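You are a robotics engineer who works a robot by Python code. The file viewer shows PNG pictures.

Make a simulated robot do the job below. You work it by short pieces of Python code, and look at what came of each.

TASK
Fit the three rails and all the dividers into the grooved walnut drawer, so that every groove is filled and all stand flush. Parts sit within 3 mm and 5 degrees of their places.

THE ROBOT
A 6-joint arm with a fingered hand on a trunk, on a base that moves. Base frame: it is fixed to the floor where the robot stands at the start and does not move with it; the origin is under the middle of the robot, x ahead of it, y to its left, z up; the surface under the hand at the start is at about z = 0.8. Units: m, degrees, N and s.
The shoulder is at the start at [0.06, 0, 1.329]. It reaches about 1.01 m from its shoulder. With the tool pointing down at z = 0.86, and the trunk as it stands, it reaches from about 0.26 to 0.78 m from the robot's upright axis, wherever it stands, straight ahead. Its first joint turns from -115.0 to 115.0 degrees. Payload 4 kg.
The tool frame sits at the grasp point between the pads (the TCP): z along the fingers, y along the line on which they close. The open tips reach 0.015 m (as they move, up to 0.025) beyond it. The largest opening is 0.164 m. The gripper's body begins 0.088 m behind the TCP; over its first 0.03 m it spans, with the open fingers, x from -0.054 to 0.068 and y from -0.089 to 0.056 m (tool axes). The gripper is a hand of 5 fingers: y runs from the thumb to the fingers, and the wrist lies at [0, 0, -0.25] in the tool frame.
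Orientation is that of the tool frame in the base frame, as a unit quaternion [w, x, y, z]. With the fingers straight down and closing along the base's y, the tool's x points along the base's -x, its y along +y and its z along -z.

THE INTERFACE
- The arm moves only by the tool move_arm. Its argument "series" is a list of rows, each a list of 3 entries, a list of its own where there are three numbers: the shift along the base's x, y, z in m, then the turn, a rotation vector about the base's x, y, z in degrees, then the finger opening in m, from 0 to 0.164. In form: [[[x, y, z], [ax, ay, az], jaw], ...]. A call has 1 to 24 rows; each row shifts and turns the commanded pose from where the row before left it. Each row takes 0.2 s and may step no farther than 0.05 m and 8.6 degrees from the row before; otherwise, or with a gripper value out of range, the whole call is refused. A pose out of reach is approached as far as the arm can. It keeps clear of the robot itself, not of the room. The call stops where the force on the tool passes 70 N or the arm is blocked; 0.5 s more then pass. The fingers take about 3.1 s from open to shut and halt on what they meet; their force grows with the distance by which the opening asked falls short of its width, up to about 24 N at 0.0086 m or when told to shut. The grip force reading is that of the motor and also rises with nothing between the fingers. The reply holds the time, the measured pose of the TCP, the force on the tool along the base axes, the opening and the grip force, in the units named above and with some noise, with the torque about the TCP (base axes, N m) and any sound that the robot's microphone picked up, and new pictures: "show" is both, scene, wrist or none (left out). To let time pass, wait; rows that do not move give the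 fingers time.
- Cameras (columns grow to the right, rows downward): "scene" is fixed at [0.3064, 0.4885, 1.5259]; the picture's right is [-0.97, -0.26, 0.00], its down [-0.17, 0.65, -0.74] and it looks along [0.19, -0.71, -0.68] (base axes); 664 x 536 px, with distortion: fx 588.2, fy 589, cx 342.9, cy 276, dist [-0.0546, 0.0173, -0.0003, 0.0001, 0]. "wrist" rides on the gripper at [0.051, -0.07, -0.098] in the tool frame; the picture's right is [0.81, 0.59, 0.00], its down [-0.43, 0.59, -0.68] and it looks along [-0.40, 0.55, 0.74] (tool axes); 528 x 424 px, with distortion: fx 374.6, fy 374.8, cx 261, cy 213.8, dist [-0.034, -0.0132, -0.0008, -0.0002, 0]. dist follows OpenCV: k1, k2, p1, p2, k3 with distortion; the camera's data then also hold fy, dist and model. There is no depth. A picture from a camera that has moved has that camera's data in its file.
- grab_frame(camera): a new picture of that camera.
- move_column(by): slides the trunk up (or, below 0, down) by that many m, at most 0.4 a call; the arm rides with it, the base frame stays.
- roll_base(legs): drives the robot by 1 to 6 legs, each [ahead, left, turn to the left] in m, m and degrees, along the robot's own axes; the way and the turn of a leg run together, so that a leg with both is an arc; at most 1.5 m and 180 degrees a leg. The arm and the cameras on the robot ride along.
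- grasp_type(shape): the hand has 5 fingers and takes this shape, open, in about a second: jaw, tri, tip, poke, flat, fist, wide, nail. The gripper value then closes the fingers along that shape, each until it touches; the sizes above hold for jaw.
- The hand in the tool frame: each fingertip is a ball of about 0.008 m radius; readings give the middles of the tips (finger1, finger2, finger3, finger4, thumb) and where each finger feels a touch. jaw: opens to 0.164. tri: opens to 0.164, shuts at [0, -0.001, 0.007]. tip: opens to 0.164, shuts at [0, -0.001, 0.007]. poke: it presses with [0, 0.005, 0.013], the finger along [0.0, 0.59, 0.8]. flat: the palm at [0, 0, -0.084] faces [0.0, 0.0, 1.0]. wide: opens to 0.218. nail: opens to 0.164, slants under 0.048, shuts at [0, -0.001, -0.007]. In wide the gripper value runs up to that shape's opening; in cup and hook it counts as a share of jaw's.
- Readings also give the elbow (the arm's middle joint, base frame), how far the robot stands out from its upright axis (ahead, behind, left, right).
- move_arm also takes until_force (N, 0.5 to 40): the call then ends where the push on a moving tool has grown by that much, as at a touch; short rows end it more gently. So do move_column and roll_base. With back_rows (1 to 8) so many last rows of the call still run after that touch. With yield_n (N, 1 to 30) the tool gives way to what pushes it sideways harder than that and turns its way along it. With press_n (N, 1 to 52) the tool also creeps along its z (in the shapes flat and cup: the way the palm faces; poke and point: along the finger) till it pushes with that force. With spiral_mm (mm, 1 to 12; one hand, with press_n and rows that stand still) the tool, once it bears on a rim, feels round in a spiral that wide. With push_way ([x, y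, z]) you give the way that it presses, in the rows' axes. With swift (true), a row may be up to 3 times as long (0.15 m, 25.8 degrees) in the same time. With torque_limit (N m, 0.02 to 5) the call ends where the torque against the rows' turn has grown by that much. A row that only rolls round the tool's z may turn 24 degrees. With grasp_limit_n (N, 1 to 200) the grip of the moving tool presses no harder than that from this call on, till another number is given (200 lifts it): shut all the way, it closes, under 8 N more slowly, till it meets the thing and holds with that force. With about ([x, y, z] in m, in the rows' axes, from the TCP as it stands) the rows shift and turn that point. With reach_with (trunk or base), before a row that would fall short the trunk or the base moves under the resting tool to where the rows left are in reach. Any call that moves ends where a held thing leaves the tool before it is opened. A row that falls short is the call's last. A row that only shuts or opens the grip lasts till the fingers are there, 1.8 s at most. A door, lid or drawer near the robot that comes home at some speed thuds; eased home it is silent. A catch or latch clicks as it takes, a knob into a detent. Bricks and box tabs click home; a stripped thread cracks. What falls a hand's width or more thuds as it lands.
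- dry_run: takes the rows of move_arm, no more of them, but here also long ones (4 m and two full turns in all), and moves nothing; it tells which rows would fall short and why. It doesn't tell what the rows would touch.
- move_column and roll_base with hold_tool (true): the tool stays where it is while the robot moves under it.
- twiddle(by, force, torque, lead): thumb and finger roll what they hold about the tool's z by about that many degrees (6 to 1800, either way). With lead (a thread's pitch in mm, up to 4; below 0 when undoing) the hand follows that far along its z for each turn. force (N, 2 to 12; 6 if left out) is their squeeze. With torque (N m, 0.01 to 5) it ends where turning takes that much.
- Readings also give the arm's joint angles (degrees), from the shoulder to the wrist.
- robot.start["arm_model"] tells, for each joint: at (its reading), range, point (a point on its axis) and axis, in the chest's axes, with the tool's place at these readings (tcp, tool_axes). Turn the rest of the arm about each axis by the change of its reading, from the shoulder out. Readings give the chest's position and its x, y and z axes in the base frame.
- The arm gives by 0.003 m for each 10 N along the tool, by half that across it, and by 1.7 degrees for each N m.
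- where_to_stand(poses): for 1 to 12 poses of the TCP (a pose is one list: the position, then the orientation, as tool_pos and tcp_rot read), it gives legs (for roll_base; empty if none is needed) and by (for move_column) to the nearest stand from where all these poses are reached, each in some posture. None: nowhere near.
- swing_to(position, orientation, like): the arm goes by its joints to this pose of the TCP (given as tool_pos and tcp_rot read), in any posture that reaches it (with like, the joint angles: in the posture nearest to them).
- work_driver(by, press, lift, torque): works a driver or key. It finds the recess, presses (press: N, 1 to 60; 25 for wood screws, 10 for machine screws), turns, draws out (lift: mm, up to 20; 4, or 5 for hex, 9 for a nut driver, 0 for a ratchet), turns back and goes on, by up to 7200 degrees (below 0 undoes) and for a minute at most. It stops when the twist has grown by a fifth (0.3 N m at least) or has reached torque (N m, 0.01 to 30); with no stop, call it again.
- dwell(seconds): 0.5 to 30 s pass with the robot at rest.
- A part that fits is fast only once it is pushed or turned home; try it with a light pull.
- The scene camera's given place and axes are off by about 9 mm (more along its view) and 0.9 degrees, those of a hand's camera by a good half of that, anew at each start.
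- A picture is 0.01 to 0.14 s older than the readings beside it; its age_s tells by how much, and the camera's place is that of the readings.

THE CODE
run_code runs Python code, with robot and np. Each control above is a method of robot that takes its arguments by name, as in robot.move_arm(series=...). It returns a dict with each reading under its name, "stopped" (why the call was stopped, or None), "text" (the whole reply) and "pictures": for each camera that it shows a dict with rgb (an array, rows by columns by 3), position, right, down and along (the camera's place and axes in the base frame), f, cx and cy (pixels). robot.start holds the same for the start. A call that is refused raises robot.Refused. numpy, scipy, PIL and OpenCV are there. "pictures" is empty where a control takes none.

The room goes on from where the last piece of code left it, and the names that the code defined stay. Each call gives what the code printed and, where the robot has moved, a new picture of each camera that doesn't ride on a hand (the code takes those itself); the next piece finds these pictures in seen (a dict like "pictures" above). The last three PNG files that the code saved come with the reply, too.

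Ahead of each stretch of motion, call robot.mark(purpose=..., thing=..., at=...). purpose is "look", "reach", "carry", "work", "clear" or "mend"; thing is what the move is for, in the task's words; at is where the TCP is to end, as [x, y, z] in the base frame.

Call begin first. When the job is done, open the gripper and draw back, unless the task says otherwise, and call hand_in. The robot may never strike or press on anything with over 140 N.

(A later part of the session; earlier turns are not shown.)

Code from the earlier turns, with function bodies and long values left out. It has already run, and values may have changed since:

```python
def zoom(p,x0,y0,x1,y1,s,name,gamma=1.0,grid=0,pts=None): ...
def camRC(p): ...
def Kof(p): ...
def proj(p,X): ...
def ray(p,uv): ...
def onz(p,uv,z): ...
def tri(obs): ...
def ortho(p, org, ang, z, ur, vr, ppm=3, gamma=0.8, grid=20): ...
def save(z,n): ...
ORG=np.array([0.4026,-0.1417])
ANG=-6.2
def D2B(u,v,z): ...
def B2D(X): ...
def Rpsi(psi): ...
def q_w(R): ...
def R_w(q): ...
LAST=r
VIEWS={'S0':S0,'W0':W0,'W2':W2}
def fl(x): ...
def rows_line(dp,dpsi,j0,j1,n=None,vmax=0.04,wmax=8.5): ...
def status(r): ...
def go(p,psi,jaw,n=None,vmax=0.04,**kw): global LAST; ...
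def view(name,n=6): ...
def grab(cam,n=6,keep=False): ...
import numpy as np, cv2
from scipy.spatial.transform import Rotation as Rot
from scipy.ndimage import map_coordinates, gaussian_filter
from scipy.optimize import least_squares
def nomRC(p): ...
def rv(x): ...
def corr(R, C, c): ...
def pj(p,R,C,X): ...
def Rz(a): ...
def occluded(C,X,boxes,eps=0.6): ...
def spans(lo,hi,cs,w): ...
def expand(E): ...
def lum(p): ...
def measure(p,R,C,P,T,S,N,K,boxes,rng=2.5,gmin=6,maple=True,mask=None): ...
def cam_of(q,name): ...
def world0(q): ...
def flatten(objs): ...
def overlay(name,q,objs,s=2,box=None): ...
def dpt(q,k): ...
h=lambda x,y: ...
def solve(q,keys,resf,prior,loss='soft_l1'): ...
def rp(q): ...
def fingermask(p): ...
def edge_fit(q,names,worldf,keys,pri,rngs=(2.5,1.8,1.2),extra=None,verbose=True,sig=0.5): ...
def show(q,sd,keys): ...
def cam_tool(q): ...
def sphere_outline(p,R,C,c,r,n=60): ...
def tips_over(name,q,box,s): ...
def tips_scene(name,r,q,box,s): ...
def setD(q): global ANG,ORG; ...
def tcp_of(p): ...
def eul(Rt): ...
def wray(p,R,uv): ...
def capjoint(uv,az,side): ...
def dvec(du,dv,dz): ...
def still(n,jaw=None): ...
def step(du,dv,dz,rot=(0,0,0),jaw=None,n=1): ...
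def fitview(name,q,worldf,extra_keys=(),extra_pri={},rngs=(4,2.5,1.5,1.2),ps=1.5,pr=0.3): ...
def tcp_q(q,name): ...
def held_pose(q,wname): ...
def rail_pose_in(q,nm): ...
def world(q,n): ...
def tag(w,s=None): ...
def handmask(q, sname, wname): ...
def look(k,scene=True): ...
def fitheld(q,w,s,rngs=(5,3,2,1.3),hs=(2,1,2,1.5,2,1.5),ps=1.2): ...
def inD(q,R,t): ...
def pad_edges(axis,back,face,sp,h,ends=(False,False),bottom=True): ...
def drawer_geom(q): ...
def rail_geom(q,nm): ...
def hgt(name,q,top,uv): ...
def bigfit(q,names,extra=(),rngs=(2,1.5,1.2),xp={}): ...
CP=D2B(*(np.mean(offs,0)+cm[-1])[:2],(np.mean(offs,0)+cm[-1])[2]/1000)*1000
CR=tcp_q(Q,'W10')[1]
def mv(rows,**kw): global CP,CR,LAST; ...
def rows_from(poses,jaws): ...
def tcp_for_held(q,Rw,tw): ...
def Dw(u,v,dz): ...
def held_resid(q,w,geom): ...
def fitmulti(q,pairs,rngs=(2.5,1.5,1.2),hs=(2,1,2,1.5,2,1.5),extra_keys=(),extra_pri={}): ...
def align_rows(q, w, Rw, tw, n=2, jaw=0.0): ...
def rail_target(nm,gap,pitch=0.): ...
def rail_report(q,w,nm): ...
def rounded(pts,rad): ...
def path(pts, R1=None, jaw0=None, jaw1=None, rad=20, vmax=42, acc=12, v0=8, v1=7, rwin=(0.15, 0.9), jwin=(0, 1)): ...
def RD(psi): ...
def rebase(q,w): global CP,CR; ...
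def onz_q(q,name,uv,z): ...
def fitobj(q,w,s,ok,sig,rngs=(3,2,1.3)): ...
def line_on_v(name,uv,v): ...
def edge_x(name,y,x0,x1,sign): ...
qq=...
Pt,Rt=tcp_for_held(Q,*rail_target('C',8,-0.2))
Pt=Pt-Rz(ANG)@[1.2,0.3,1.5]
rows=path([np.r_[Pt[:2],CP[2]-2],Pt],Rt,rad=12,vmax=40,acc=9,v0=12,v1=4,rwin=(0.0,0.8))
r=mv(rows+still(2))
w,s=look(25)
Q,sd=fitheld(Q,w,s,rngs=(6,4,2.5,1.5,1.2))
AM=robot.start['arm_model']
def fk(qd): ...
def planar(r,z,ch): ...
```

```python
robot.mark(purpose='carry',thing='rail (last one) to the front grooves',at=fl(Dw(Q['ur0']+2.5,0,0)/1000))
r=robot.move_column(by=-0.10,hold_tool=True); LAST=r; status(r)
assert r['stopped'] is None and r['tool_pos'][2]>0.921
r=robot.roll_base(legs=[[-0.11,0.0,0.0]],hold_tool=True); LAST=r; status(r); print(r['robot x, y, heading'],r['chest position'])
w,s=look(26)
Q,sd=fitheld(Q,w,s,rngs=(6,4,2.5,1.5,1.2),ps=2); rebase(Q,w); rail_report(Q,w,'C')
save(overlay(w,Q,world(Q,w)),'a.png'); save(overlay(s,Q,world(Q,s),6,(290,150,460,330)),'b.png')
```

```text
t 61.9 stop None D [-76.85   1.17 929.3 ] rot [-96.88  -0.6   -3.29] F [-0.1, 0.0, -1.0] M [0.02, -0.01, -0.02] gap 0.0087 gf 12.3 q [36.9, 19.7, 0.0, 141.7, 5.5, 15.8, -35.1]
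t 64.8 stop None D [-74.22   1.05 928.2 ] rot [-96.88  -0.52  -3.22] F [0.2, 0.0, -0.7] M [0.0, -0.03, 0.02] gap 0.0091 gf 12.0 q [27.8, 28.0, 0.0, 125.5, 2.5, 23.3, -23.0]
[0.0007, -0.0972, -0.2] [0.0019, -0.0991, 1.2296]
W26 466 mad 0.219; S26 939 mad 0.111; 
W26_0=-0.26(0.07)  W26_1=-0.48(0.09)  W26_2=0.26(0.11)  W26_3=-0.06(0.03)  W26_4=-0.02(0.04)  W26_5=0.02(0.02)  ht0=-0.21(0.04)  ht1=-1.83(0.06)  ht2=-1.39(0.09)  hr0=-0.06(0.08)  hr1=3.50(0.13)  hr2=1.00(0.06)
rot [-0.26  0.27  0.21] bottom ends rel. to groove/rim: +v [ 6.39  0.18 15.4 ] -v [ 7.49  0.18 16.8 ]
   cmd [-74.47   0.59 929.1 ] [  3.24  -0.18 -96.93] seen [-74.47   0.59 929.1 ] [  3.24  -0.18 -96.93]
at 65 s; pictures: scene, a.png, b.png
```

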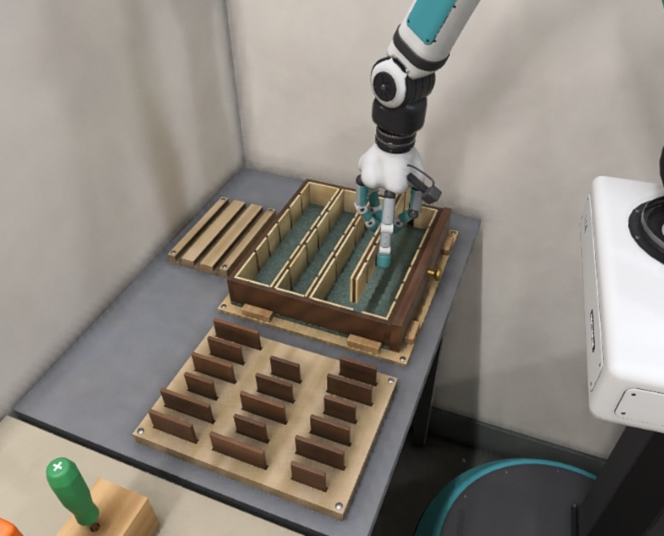

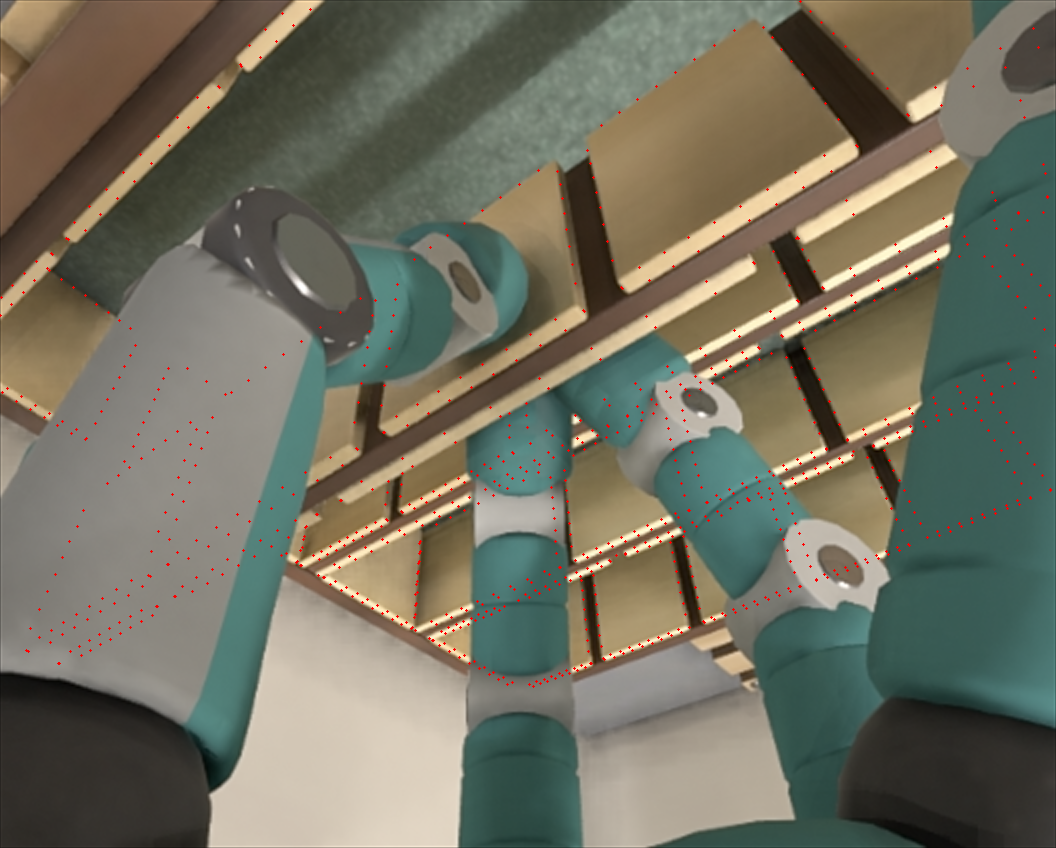

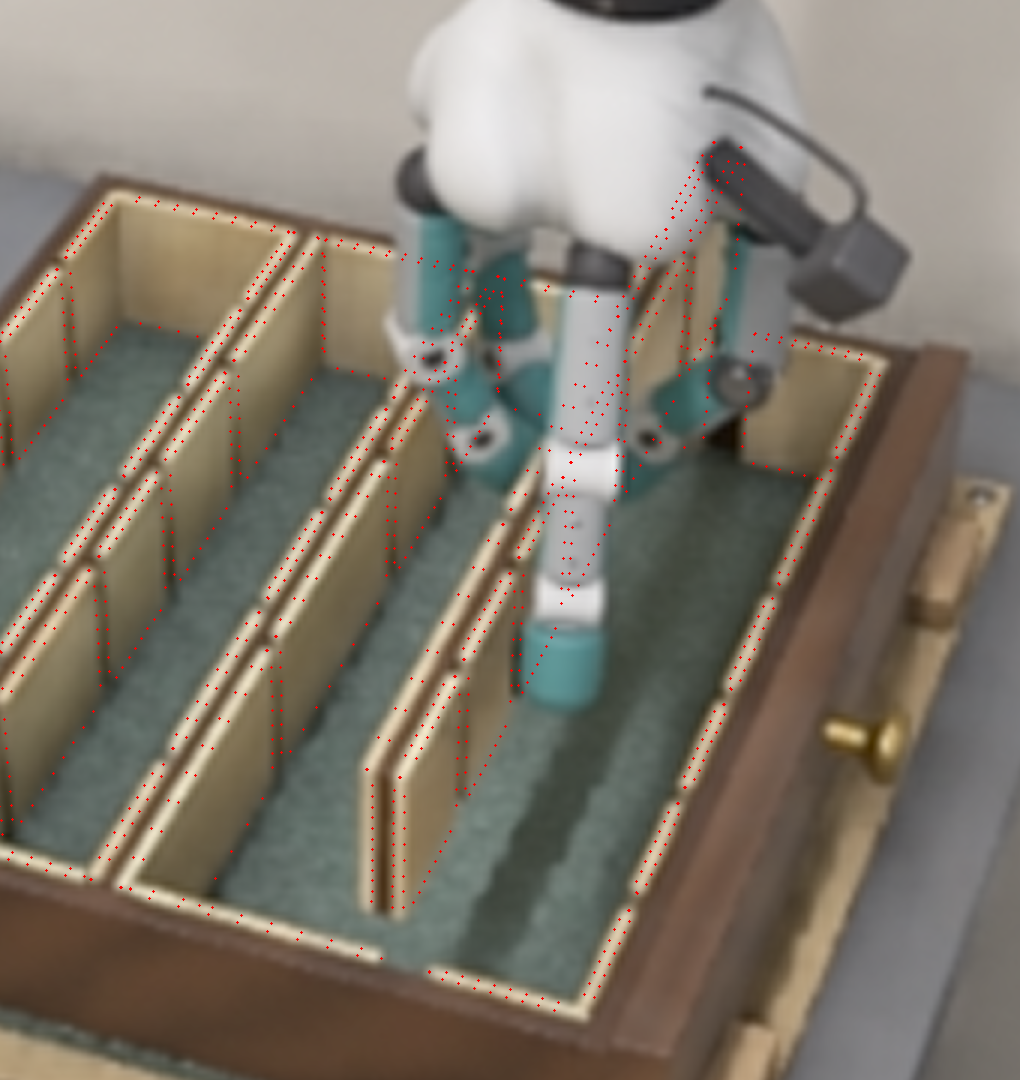

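```python
r=mv(align_rows(Q,'W26',*rail_target('C',3.2,-0.15),n=3)+still(2,0.)); w,s=look(27)
Q,sd=fitheld(Q,w,s,rngs=(4,2.5,1.5,1.2)); rail_report(Q,w,'C')
save(np.hstack([overlay(s,Q,world(Q,s),11,(330,260,390,320)),overlay(s,Q,world(Q,s),11,(380,165,440,225))]),'b.png')
```

```text
shift [ -7.16  -0.28 -12.89] turn [ 0.11 -0.27 -0.21]
t 65.9 stop None D [-82.64   0.84 915.5 ] rot [-96.88  -0.6   -3.29] F [-0.2, 0.1, -0.6] M [0.01, 0.03, -0.01] gap 0.0091 gf 11.2 q [28.3, 29.4, 0.0, 126.4, 2.9, 21.0, -23.9]
W27 450 mad 0.218; S27 913 mad 0.109; 
W27_0=-1.24(0.07)  W27_1=0.16(0.09)  W27_2=0.44(0.12)  W27_3=-0.01(0.03)  W27_4=-0.02(0.04)  W27_5=-0.03(0.03)  ht0=-0.21(0.04)  ht1=-1.82(0.06)  ht2=-1.39(0.09)  hr0=-0.07(0.08)  hr1=3.49(0.13)  hr2=1.01(0.06)
rot [-0.27  0.22  0.22] bottom ends rel. to groove/rim: +v [-1.31 -0.81  2.86] -v [-0.12 -0.81  4.28]
   cmd [-81.63   0.31 916.21] [  3.51  -0.06 -97.14] seen [-82.17  -0.4  916.57] [  3.27  -0.17 -96.92]
at 66 s; pictures: scene, b.png
```

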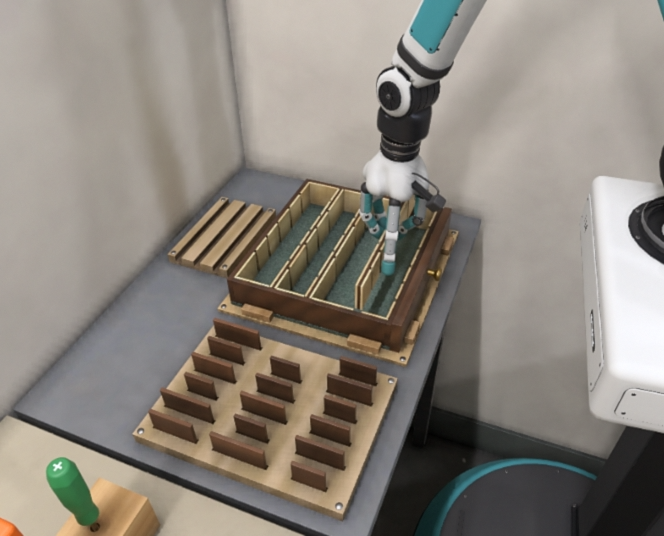

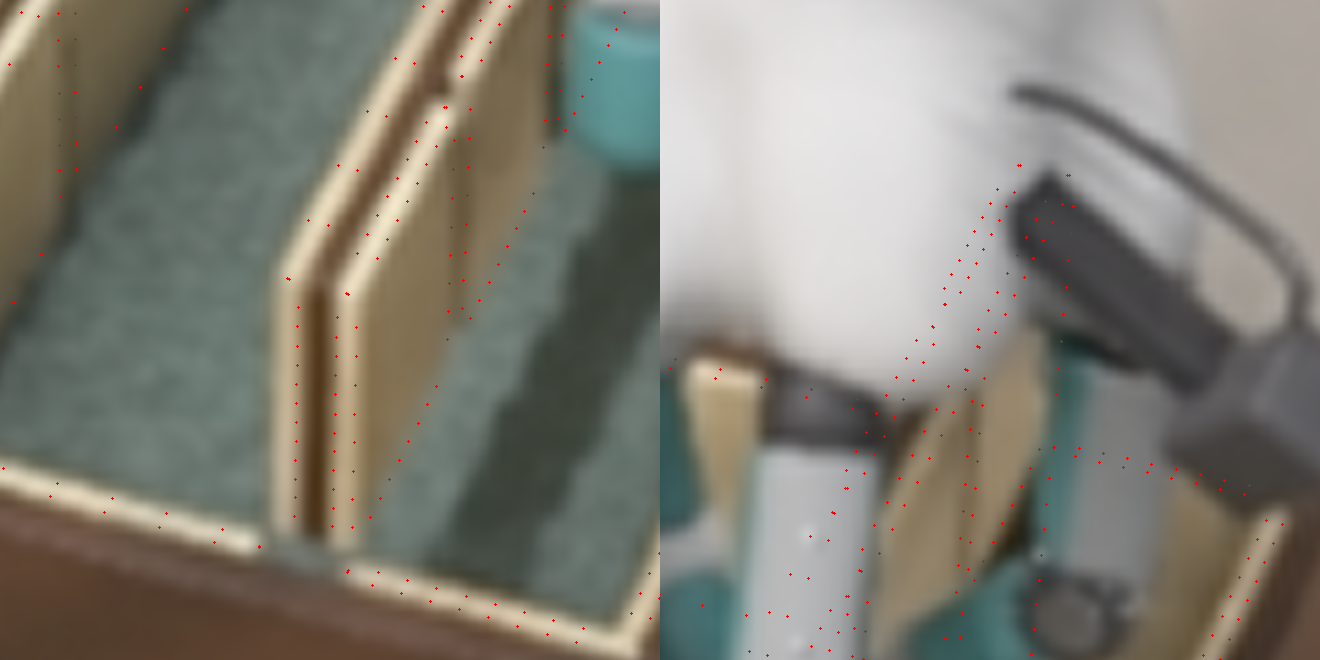

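```python
r=mv(step(0.6,0.7,-1.6,rot=(0,0,-0.2))+still(2,0.)); w,s=look(28)
Q,sd=fitheld(Q,w,s,rngs=(4,2.5,1.5,1.2)); rail_report(Q,w,'C')
```

```text
t 66.5 stop None D [-81.37   1.18 915.8 ] rot [-97.45  -0.48  -3.62] F [-0.8, -0.1, -1.7] M [-0.02, -0.02, -0.02] gap 0.0091 gf 11.6 q [28.3, 29.5, 0.0, 126.6, 3.7, 20.5, -24.2]
W28 446 mad 0.209; S28 922 mad 0.11; 
W28_0=-0.60(0.07)  W28_1=0.02(0.09)  W28_2=0.84(0.11)  W28_3=0.13(0.03)  W28_4=0.03(0.04)  W28_5=-0.02(0.03)  ht0=-0.21(0.04)  ht1=-1.80(0.06)  ht2=-1.37(0.09)  hr0=-0.07(0.08)  hr1=3.50(0.14)  hr2=0.99(0.06)
rot [-0.09 -0.15 -0.26] bottom ends rel. to groove/rim: +v [1.24 0.53 2.03] -v [-0.11  0.54  2.54]
   cmd [-81.03   1.01 914.61] [  3.51  -0.06 -97.34] seen [-81.22   0.79 915.32] [  3.65   0.01 -97.38]
at 67 s; pictures: scene
```

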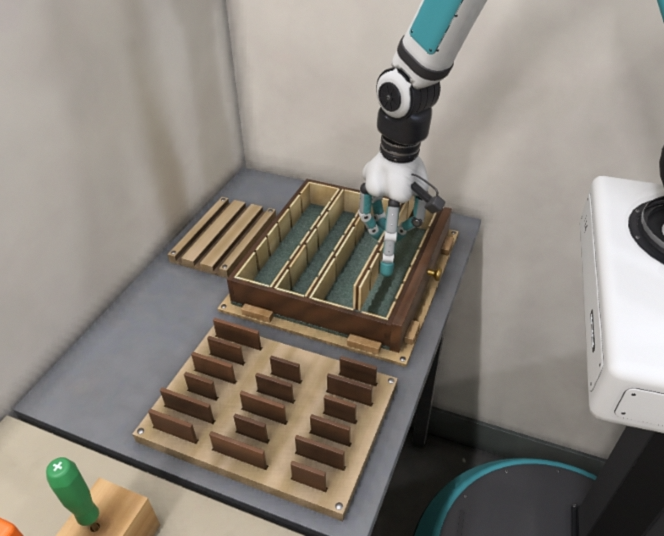

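```python
def rail_target(nm,gap,pitch=0.,roll=0.):
    R=Rz(Q['dyaw'])@rv([pitch,roll,0]); u0=Q['ur%d'%{'C':0,'A':1,'B':2}[nm]]
    return R,Dw(u0,0,gap)+R@[0,0,Q['hr']]
r=mv(align_rows(Q,'W28',*rail_target('C',1.5,-0.2,0.35),n=1)+still(2,0.)); w,s=look(29)
Q,sd=fitheld(Q,w,s,rngs=(4,2.5,1.5,1.2)); rail_report(Q,w,'C')
```

```text
shift [-0.14 -0.44 -0.8 ] turn [-0.1   0.5   0.25]
t 67.2 stop None D [-80.62   0.76 914.9 ] rot [-97.04  -0.59  -2.97] F [-0.3, 0.7, -1.0] M [-0.01, 0.03, -0.02] gap 0.0091 gf 11.9 q [28.1, 29.8, 0.0, 126.1, 2.6, 21.0, -23.4]
W29 452 mad 0.222; S29 925 mad 0.115; 
W29_0=0.29(0.06)  W29_1=0.41(0.09)  W29_2=-0.01(0.11)  W29_3=-0.03(0.03)  W29_4=-0.04(0.04)  W29_5=-0.05(0.03)  ht0=-0.21(0.04)  ht1=-1.79(0.06)  ht2=-1.38(0.09)  hr0=-0.05(0.08)  hr1=3.53(0.14)  hr2=1.07(0.06)
rot [-0.27  0.41  0.24] bottom ends rel. to groove/rim: +v [-0.45 -0.05  0.39] -v [ 0.84 -0.05  1.79]
   cmd [-81.17   0.57 913.8 ] [  3.    -0.17 -97.09] seen [-81.12   0.36 914.09] [  3.13  -0.19 -96.97]
at 67 s; pictures: scene
```

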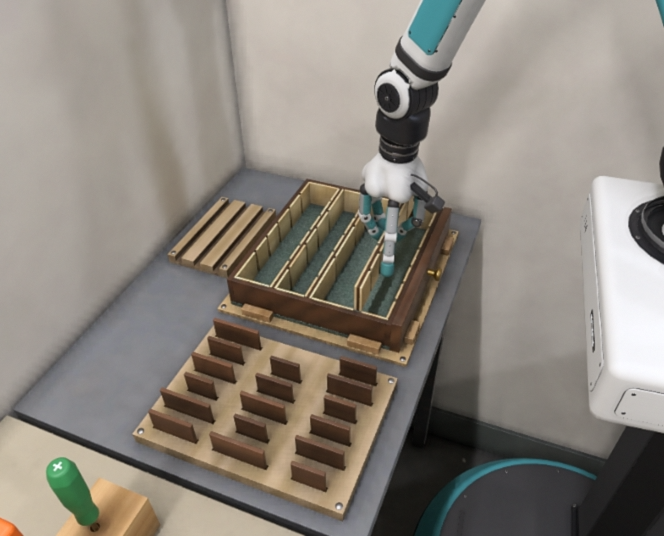

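```python
r=mv(step(-0.1,0,-1.2)+step(-0.3,0,-1.5)+step(0.1,0,-4.5,n=2)+still(1),until_force=3); w,s=look(30)
Q,sd=fitheld(Q,w,s,rngs=(4,2.5,1.5,1.2)); rail_report(Q,w,'C')
R_,t_=inD(Q,*held_pose(Q,w)); rr=Rot.from_matrix(R_).as_rotvec(degrees=True)
if r['stopped'] is None and abs(rr[0])<0.7 and t_[2]<46:
    robot.mark(purpose='work',thing='rail, down into the front grooves',at=fl(Dw(Q['ur0']+2,0,-1.5)/1000))
    r=mv(step(Q['ur0']-t_[0],-t_[1],-(t_[2]-6),n=7)+step(0,0,-8,n=3),until_force=6); w,s=look(31)
    Q,sd=fitheld(Q,w,s,rngs=(4,2.5,1.5,1.2)); rail_report(Q,w,'C')
save(overlay(w,Q,world(Q,w)),'a.png'); zoom(VIEWS[s],260,150,460,340,5,'b.png',0.7)
```

```text
t 68.4 stop None D [-81.38   0.28 906.3 ] rot [-97.04  -0.59  -2.97] F [0.3, 0.1, -2.2] M [0.0, -0.02, 0.03] gap 0.0091 gf 11.8 q [28.1, 31.0, 0.0, 126.0, 2.7, 20.1, -23.6]
W30 436 mad 0.218; S30 912 mad 0.11; 
W30_0=0.31(0.06)  W30_1=0.29(0.09)  W30_2=-0.54(0.11)  W30_3=-0.06(0.03)  W30_4=0.08(0.04)  W30_5=-0.08(0.03)  ht0=-0.22(0.04)  ht1=-1.81(0.06)  ht2=-1.41(0.09)  hr0=0.02(0.08)  hr1=3.48(0.15)  hr2=0.94(0.06)
rot [-0.19  0.41  0.12] bottom ends rel. to groove/rim: +v [-0.45 -0.13 -6.75] -v [ 0.2  -0.13 -5.77]
   cmd [-81.47   0.57 906.6 ] [  3.    -0.17 -97.09] seen [-81.43   0.22 906.71] [  3.08  -0.19 -96.96]
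t 71.0 stop None D [-82.42  -0.34 861.6 ] rot [-97.04  -0.59  -2.97] F [-0.8, 0.7, 3.1] M [-0.04, -0.02, 0.02] gap 0.0094 gf 11.7 q [28.2, 37.9, 0.0, 124.2, 3.6, 14.8, -24.5]
W31 405 mad 0.242; S31 861 mad 0.106; 
W31_0=-0.24(0.07)  W31_1=-0.90(0.06)  W31_2=0.40(0.10)  W31_3=-0.02(0.03)  W31_4=-0.01(0.03)  W31_5=0.02(0.02)  ht0=-0.24(0.04)  ht1=-1.48(0.06)  ht2=-1.81(0.09)  hr0=0.15(0.08)  hr1=3.25(0.12)  hr2=0.74(0.06)
rot [-0.1   0.15 -0.06] bottom ends rel. to groove/rim: +v [ -0.12   0.12 -50.25] -v [ -0.42   0.12 -49.74]
   cmd [-81.7    0.54 861.04] [  3.    -0.17 -97.09] seen [-82.11   0.41 862.55] [  3.1   -0.22 -96.95]
at 71 s; pictures: scene, a.png, b.png
```

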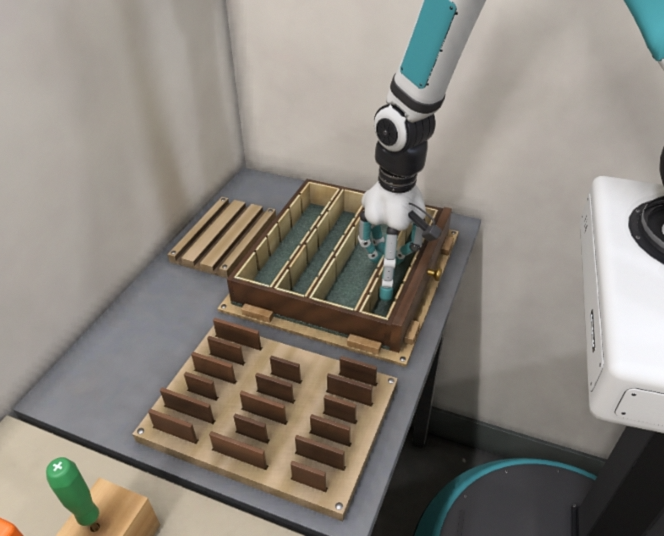

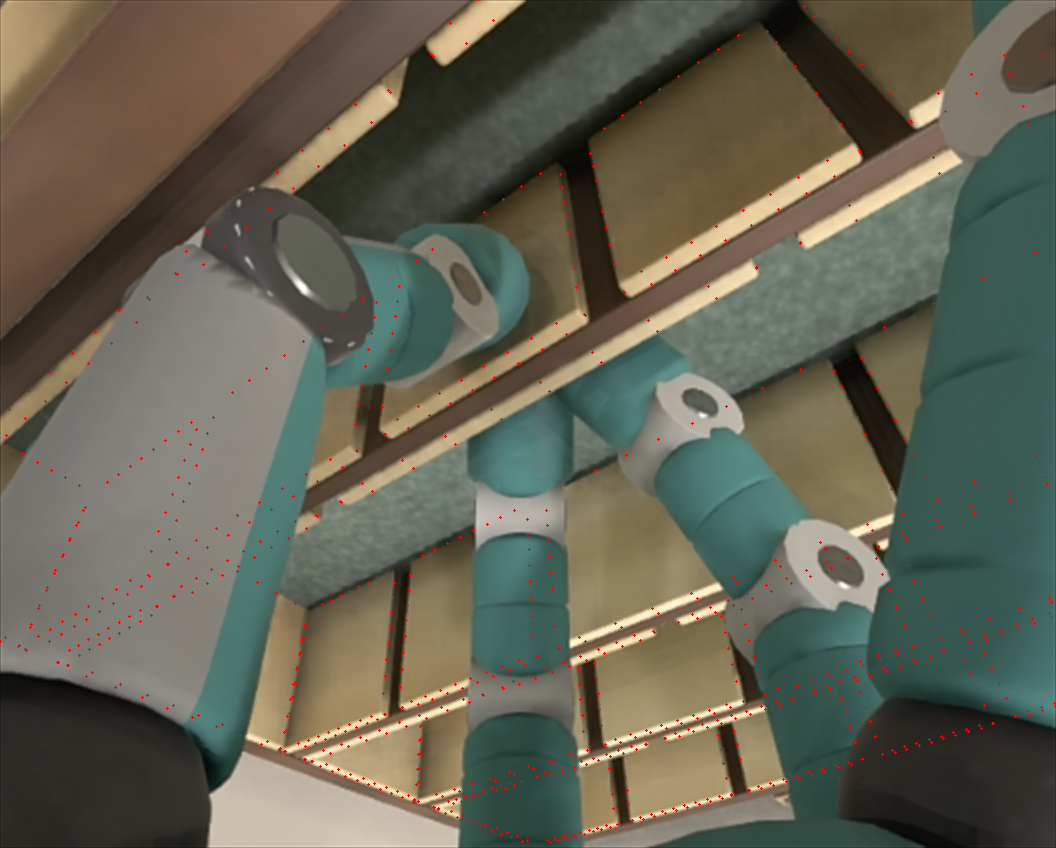

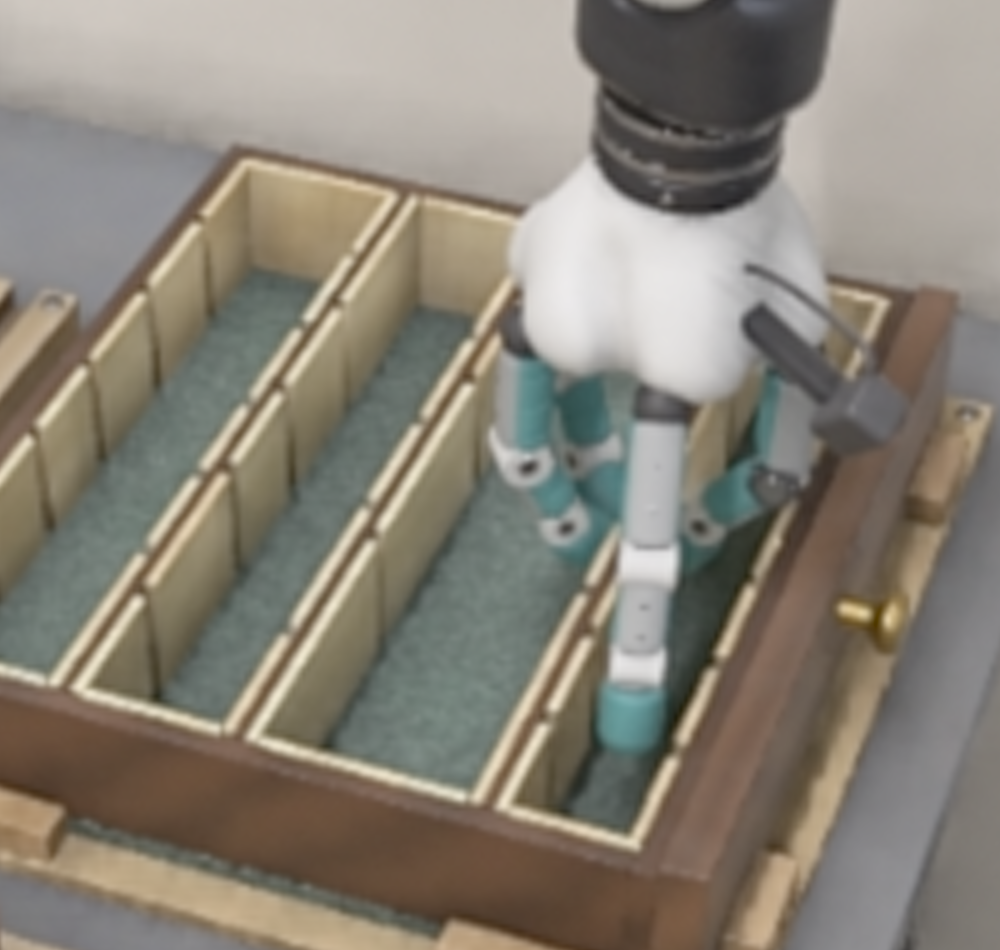

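```python
# (row,col): lane (0..3) by length;  row 0 is the one nearest the drawer
RACK={(0,0):2,(0,2):1,(1,0):3,(1,1):0,(1,2):2,(2,0):0,(2,1):2,(2,2):3,(3,0):2,(3,1):3,(3,2):0,(4,0):3,(4,1):0,(4,2):1,(5,0):0,(5,1):1,(5,2):3}
def pc(q,name):
    p=dict(VIEWS[name]); R,C=cam_of(q,name); p.update(right=R[0],down=R[1],along=R[2],position=C/1000); return p
save(ortho(pc(Q,'S0'),ORG,ANG,(Q['rz']+1)/1000,(-170,170),(200,470),3.6),'a.png')
save(ortho(pc(Q,'W0'),ORG,ANG,(Q['rz']+1)/1000,(-170,170),(200,470),3.6),'b.png')
for a,b in ((((376,367)),(358,275.5)),((340,357.5),(318.5,287.5)),((258,331),(234.5,316.3)),((390.5,380.7),(362.4,242)),((338.3,506.3),(404.2,316.5))):
    X,e=tri([(pc(Q,'S0'),a),(pc(Q,'W0'),b)]); print(B2D(X),e)
print('lanes',[round(x,1) for x in (Q['ur0']-Q['tc']/2+Q['Hu'],Q['ur1']-Q['ur0']-Q['tc'],Q['ur2']-Q['ur1']-Q['tc'],Q['Hu']-Q['ur2']-Q['tc']/2)])
```

```text
[[-145.78    241.6423  857.5548]] [array([0.2, 0.1]), array([-0.2,  0.1])]
[[-90.8189 242.3085 855.5582]] [array([0.1, 0.1]), array([-0.1,  0.1])]
[[ 41.8274 241.8633 858.6405]] [array([0.3, 0.3]), array([-0.3,  0.3])]
[[-164.8931  227.8744  818.8292]] [array([-0., -0.]), array([ 0.1, -0. ])]
[[-164.778   436.8133  818.9992]] [array([0.1, 0.1]), array([-0.1,  0. ])]
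lanes [np.float64(46.3), np.float64(78.4), np.float64(56.4), np.float64(67.4)]
at 71 s; pictures: a.png, b.png
```

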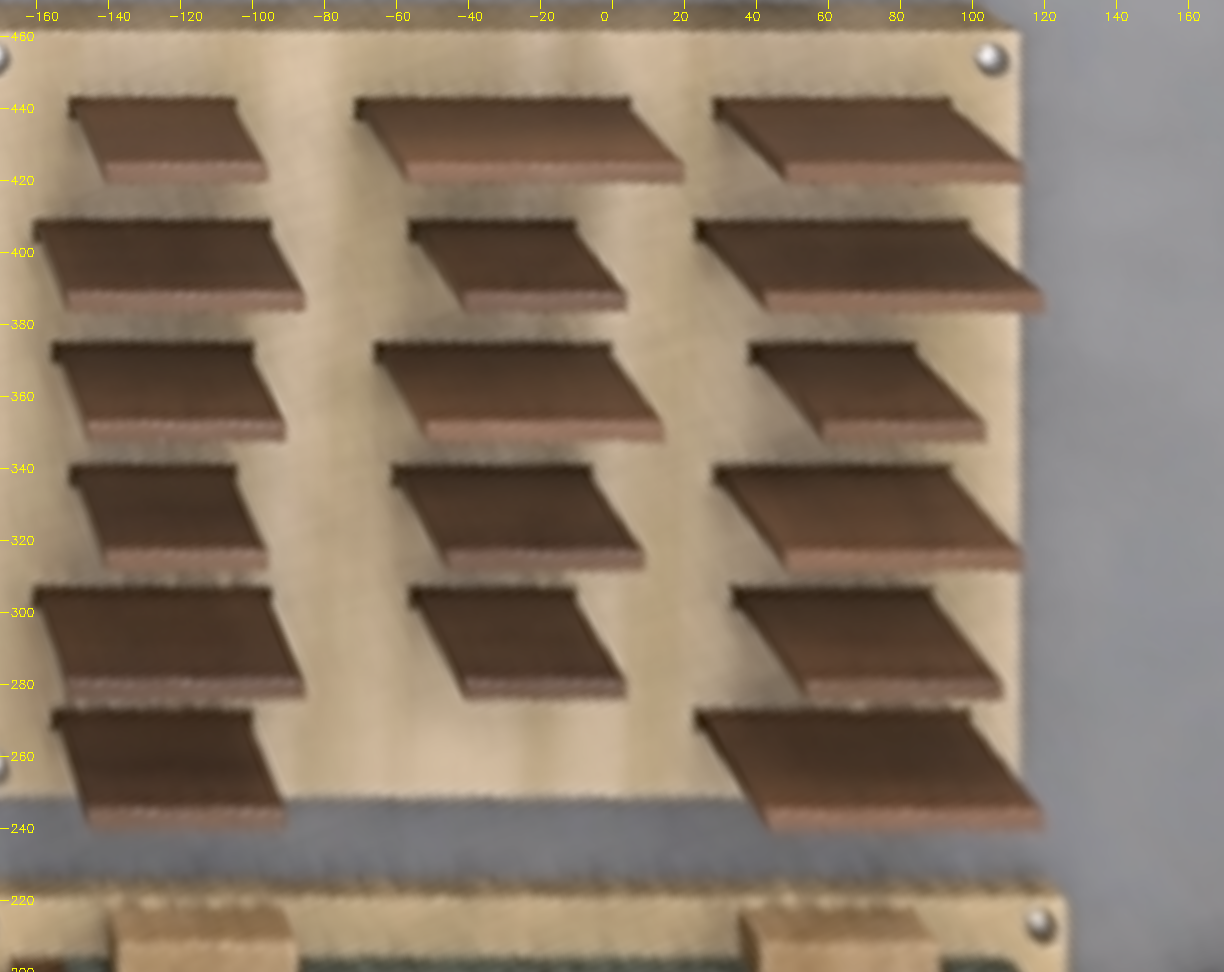

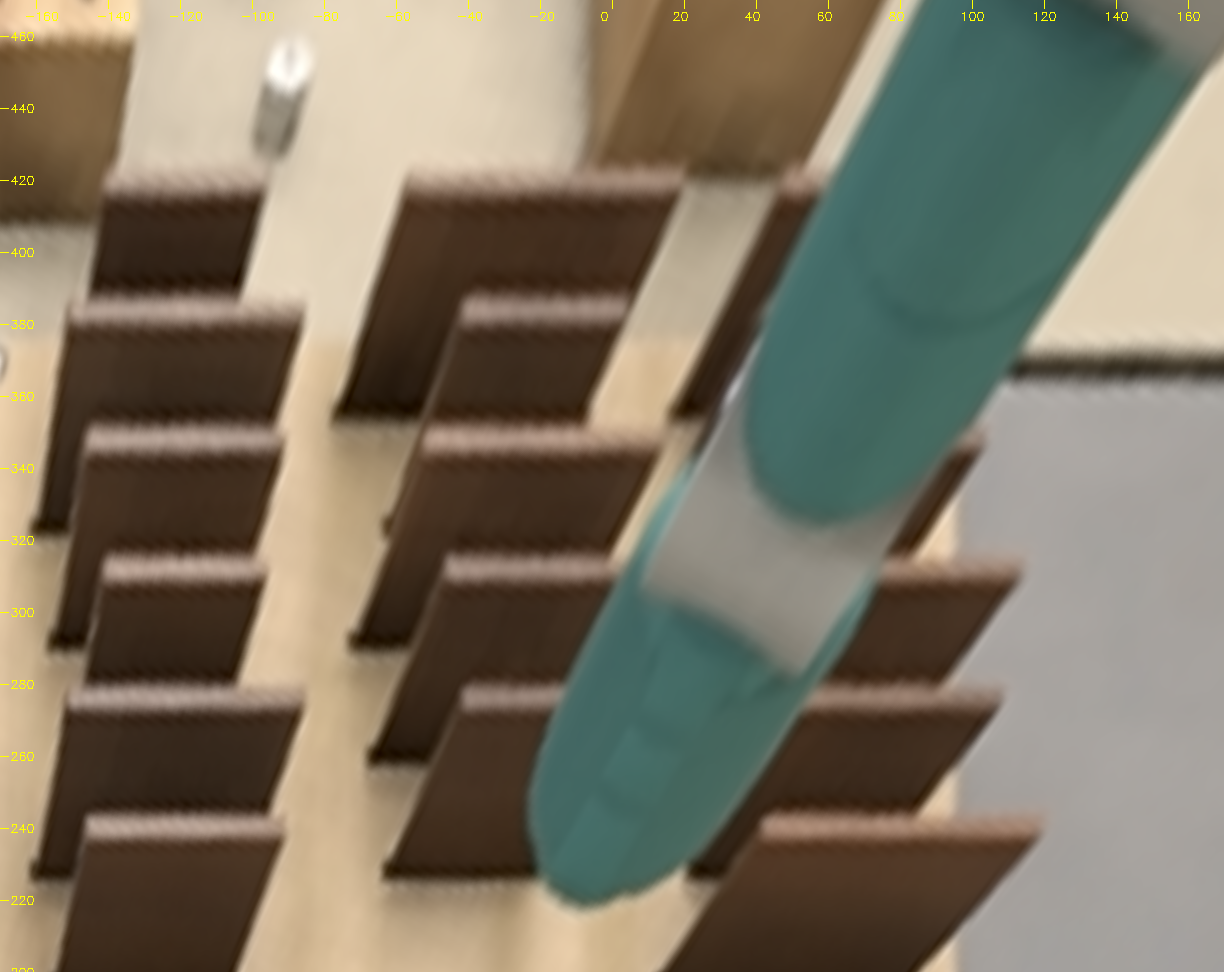

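```python
def div_samples(L,t,h_,sp=3.0):
    a,b=L/2,t/2; P=[];T=[];N1=[];N2=[]
    def add(A,B,n1,n2,m=1.5,nmin=2):
        A=np.array(A,float);B=np.array(B,float); l=np.linalg.norm(B-A); e=(B-A)/l; n=nmin
        for f in (np.arange(n)+0.5)/n: P.append(A+e*(m+(l-2*m)*f)); T.append(e); N1.append(n1); N2.append(n2)
    for sy in (-1,1):
        for z,nz in ((0,1),(-h_,-1)): add((-a,sy*b,z),(a,sy*b,z),(0,0,nz),(0,sy,0),nmin=22)
        for sx in (-1,1): add((sx*a,sy*b,0),(sx*a,sy*b,-h_),(sx,0,0),(0,sy,0),nmin=18)
    for sx in (-1,1):
        for z,nz in ((0,1),(-h_,-1)): add((sx*a,-b,z),(sx*a,b,z),(0,0,nz),(sx,0,0),m=1.2,nmin=3)
    return np.array(P),np.array(T),np.array(N1,float),np.array(N2,float)
_ds={}
def div_geom(q,lane):
    k=(q['L%d'%lane],q['td'],q['hv'])
    if k not in _ds: _ds[k]=div_samples(*k)
    return _ds[k],((-k[0]/2,-k[1]/2,-k[2]),(k[0]/2,k[1]/2,0))
def rack_pose(q,rc):
    R=Rz(q['dyaw']+q['kyaw']); o=np.array([q['dx'],q['dy'],q['dz']])+Rz(q['dyaw'])@[q['ku'],q['kv'],q['kz']]
    return R,o+R@[(rc[1]-1)*q['kpu'],(rc[0]-2.5)*q['kpv'],0]
LANE_V={0:['vf%d'%i for i in range(5)],1:['l2_%d'%i for i in range(3)],2:['l3_%d'%i for i in range(4)],3:['vb%d'%i for i in range(5)]}
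def slot_ends(q,lane,i):
    # the two groove bottoms (drawer frame), with the rails as they stand
    v=q[LANE_V[lane][i]]; out=[]
    for side,nm in zip((-1,1),((None,'C'),('C','A'),('A','B'),('B',None))[lane]):
        if nm is None: out.append(np.array([side*q['Hu'],v,0.]))
        else:
            R,t=inD(q,*rail_pose_in(q,nm)); out.append(R@[-side*q['tc']/2,v,0]+t)
    return out
def slot_pose(q,lane,i):
    a,b=slot_ends(q,lane,i); c=(a+b)/2; c[2]=0
    return Rz(q['dyaw']+np.degrees(np.arctan2(b[1]-a[1],b[0]-a[0]))),np.array([q['dx'],q['dy'],q['dz']])+Rz(q['dyaw'])@c
DIV={rc:'rack' for rc in RACK}
def divs(q,n):
    p=VIEWS[n]; st=p.get('div',{rc:'rack' for rc in RACK}); out=[]
    for rc,wh in st.items():
        if wh=='rack': R,t=rack_pose(q,rc)
        elif wh=='held': R,t=held_pose(q,p['wv'])
        else:
            R,t=slot_pose(q,*wh); k='p%d%d_'%wh
            if k+'0' in q: t=t+R@[q[k+'%d'%j] for j in range(3)]; R=R@rv([q[k+'%d'%j] for j in (3,4,5)])
        out.append((rc,R,t))
    return out
def div_flat(q,lst):
    L=[[] for _ in range(4)]; boxes=[]; ids=[]
    for j,(rc,R,t) in enumerate(lst):
        (P,T,N1,N2),(lo,hi)=div_geom(q,RACK[rc]); boxes.append((R,t,lo,hi)); ids.append(np.full(len(P),j))
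        for l,a in zip(L,(P@R.T+t,T@R.T,N1@R.T,N2@R.T)): l.append(a)
    return [np.concatenate(l) for l in L],boxes,np.concatenate(ids)
def rack_box(q):
    R,t=rack_pose(q,(2.5,1)); return [(R,t,(-155,-112,-50),(155,112,-37.0))]
def rgbs(p):
    if 'G' not in p: p['G']=[__import__('scipy.ndimage').ndimage.spline_filter(gaussian_filter(np.asarray(p['rgb'][...,k],np.float64),0.5),order=3,mode='nearest') for k in range(3)]
    return p['G']
def samp(p,xy): return np.stack([map_coordinates(g,[xy[...,1],xy[...,0]],order=3,mode='nearest',prefilter=False) for g in rgbs(p)],-1)
def dmeasure(p,R,C,P,T,N1,N2,boxes,rng,mask,gmin=7):
    V=C-P; V/=np.linalg.norm(V,axis=1)[:,None]; c1=(V*N1).sum(1); c2=(V*N2).sum(1)
    sil=(c1>0)^(c2>0); cre=(c1>0.12)&(c2>0.12)&(N1[:,2]>0.7)
    S=np.where((c1>0)[:,None],-N2,-N1)      # into the visible face (the top at a crease)
    uv=pj(p,R,C,P); t=pj(p,R,C,P+T*0.2)-uv; t/=np.linalg.norm(t,axis=1)[:,None]+1e-12
    n=np.c_[-t[:,1],t[:,0]]; s=pj(p,R,C,P-(N1+N2)*sil[:,None]+S*(~sil)[:,None])-uv; n*=np.sign((s*n).sum(1))[:,None]
    H,W=p['rgb'].shape[:2]
    ok=(sil|cre)&(uv[:,0]>4)&(uv[:,0]<W-5)&(uv[:,1]>4)&(uv[:,1]<H-5)&((P-C)@R[2]>20)
    ok&=~mask[np.clip(uv[:,1].round().astype(int),0,H-1),np.clip(uv[:,0].round().astype(int),0,W-1)]
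    I=np.where(ok)[0]; ok[I]=~occluded(C,P[I]+(N1+N2)[I]*0.05,boxes); I=np.where(ok)[0]
    ds=np.arange(-rng-1,rng+1.01,0.25); pr=samp(p,uv[I][:,None,:]+ds[None,:,None]*n[I][:,None,:])
    d=pr[:,4:]-pr[:,:-4]; dg=ds[2:-2]; g=np.linalg.norm(d,axis=2)/np.sqrt(3)
    g=np.where(cre[I][:,None],np.maximum(d.mean(2),0),g)
    # inside must look like walnut
    ins=samp(p,uv[I][:,None,:]+(dg[None,:,None]+1.5)*n[I][:,None,:]); wal=(ins[...,0]>1.10*ins[...,1])&(ins[...,2]>0.5*ins[...,1])&((ins[...,1]<120)|((ins[...,2]>0.82*ins[...,1])&(ins[...,1]<185)))
    pk=np.zeros_like(g,bool); pk[:,1:-1]=(g[:,1:-1]>=g[:,:-2])&(g[:,1:-1]>g[:,2:])
    sc=np.minimum(g,35)*pk*wal*np.exp(-0.5*(dg/(rng*0.9))**2); i=np.clip(np.argmax(sc,1),1,g.shape[1]-2); ar=np.arange(len(I))
    a,b,c=g[ar,i-1],g[ar,i],g[ar,i+1]; off=dg[i]+0.25*np.clip(0.5*(a-c)/np.minimum(a-2*b+c,-1e-6),-1,1)
    good=(sc[ar,i]>0)&(b>gmin); pol=np.sign(d[ar,i].mean(1))
    I=I[good]; K=np.where(cre[I],7,np.where(pol[good]<0,6,8))
    return I,uv[I]+off[good][:,None]*n[I],n[I],b[good],K,uv[I]
THUMB=np.array([(0,230),(60,143),(98,118),(105,96),(140,90),(175,116),(200,116),(232,108),(260,118),(273,143),(268,170),(245,184),(203,201),(169,203),(155,262),(120,390),(105,424),(0,424)])
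def tightmask(p):
    if p['rgb'].shape[1]!=528: return p.get('mask',np.zeros(p['rgb'].shape[:2],bool))
    if p.get('r',{}).get('finger_gap',0.164)>0.012: return p['mask'] if 'mask' in p else fingermask(p)
    m=np.zeros((424,528),np.uint8); cv2.fillPoly(m,[THUMB,np.array([(528,0),(478,0),(464,60),(470,85),(430,340),(410,424),(528,424)])],1); return m>0
def fit2(q,names,keys,pri,rngs=(3,2,1.3),use=None,wood=True,static=False,verbose=True,sig=0.5,wd=1.0):
    q=dict(q); q.update({k:q.get(k,0.) for k in keys}); W0_={}
    for rng in rngs:
        M={}
        for n in names:
            p=VIEWS[n]
            if 'mask' not in p: p['mask']=fingermask(p)
            R,C=cam_of(q,n); (P,T,S,N,K),wb=flatten(world(q,n)); W0_[n]=P
            lst=divs(q,n); (DP,DT,N1,N2),db,ids=div_flat(q,lst); boxes=wb+db+rack_box(q); e={}
            if wood and (n[0]=='W' or not static):
                ok,m,nn,g,uv=measure(p,R,C,P,T,S,N,K,boxes,rng=rng,mask=p['mask']); I=np.where(ok)[0]
                e['w']=(I,m[I],nn[I],g[I],K[I],uv[I])
            sel=[j for j,(rc,_,_) in enumerate(lst) if use is None or use(n,rc)]
            if sel:
                (DP,DT,N1,N2),_,_=div_flat(q,[lst[j] for j in sel]); e['d']=dmeasure(p,R,C,DP,DT,N1,N2,boxes,rng,tightmask(p))
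            for k,(I,m,nn,g,K,uv) in list(e.items()):
                res=((uv-m)*nn).sum(1)+np.array([q.get('b%s%d'%(n[0],j),0.) for j in range(9)])[K]
                e[k]=(I,m,nn,1/np.sqrt(1+(res/(0.4*rng))**2)/np.sqrt(1+(res/(0.8*rng))**2)*np.minimum(1,g/20)*(wd if k=='d' else 1),K)
            M[n]=(e,sel)
        def rf(qq,split=False):
            out=[]; cache={}
            for n in names:
                e,sel=M[n]; R,C=cam_of(qq,n); bb=np.array([qq.get('b%s%d'%(n[0],j),0.) for j in range(9)])
                for k,(I,m,nn,w,K) in e.items():
                    if k=='w':
                        key=VIEWS[n].get('state',0)
                        if not static and key not in cache: cache[key]=flatten(world(qq,n))[0][0]
                        P=W0_[n] if static else cache[key]
                    else:
                        lst=divs(qq,n); P=np.concatenate([div_geom(qq,RACK[lst[j][0]])[0][0]@lst[j][1].T+lst[j][2] for j in sel])
                    r=((pj(VIEWS[n],R,C,P[I])-m)*nn).sum(1)+bb[K]
                    out.append((n,k,r) if split else r*w/sig)
            return out if split else np.concatenate(out)
        q,sd=solve(q,keys,rf,pri)
    st={(n,k):(len(r),round(float(1.48*np.median(np.abs(r))),2) if len(r) else None) for n,k,r in rf(q,True)}
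    if verbose: print('; '.join('%s%s %s'%(n,k,v) for (n,k),v in st.items()))
    return q,sd,M,st
def overlay2(name,q,s=2,box=None,M=None,gamma=0.7):
    p=VIEWS[name]; R,C=cam_of(q,name); (P,T,S,N,K),wb=flatten(world(q,name)); (DP,DT,N1,N2),db,ids=div_flat(q,divs(q,name)); boxes=wb+db+rack_box(q)
    box=box or (0,0,p['rgb'].shape[1],p['rgb'].shape[0]); z=zoom(p,*box,s,'tmp.jpg',gamma)
    def dots(uv,col):
        for x,y in uv:
            if -50<x<900 and -50<y<900: cv2.circle(z,(int(round((x-box[0])*s+(s-1)/2)),int(round((y-box[1])*s+(s-1)/2))),1,col,-1)
    v=~occluded(C,P+S*0.4+N*0.05,boxes)&(((C-P)*N).sum(1)>0)&((P-C)@R[2]>20); dots(pj(p,R,C,P[v]),(255,0,0))
    v=~occluded(C,DP+(N1+N2)*0.05,boxes)&((((C-DP)*N1).sum(1)>0)|(((C-DP)*N2).sum(1)>0))&((DP-C)@R[2]>20); dots(pj(p,R,C,DP[v]),(0,120,255))
    if M and 'd' in M[name][0]: dots(M[name][0]['d'][1],(255,255,0))
    return z
Q.update(L0=45.,L1=77.,L2=55.,L3=66.,td=5.5,hv=49.8,ku=-18.7,kv=331.5,kz=-8.,kyaw=0.,kpu=99.9,kpv=36.,bS6=0,bS7=0,bS8=0,bW6=0,bW7=0,bW8=0)
KK=['L0','L1','L2','L3','td','ku','kv','kz','kyaw','kpu','kpv']; KB=['bS6','bS7','bS8','bW6','bW7','bW8']
pri={k:(Q[k],2) for k in KK}; pri.update({k:(0,0.2) for k in KB})
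Qd,sd,M,st=fit2(Q,['S0','W0','W2','W5','W10'],KK+KB,pri,wood=False,rngs=(2,1.5,1.2)); show(Qd,sd,KK+KB)
save(overlay2('S0',Qd,4.5,(125,310,405,525),M),'a.png'); save(overlay2('W5',Qd,6,(90,260,250,424),M),'b.png')
```

```text
S0d (1159, 0.19); W0d (801, 0.13); W2d (809, 0.15); W5d (489, 0.19); W10d (340, 0.14)
L0=45.57(0.16)  L1=77.33(0.19)  L2=55.62(0.16)  L3=66.56(0.17)  td=5.62(0.16)  ku=-18.04(0.03)  kv=331.57(0.04)  kz=-7.96(0.06)  kyaw=-0.03(0.01)  kpu=99.92(0.03)  kpv=35.93(0.01)  bS6=0.18(0.07)  bS7=-0.19(0.06)  bS8=-0.68(0.13)  bW6=0.28(0.06)  bW7=-0.05(0.04)  bW8=-0.22(0.06)
at 71 s; pictures: a.png, b.png
```

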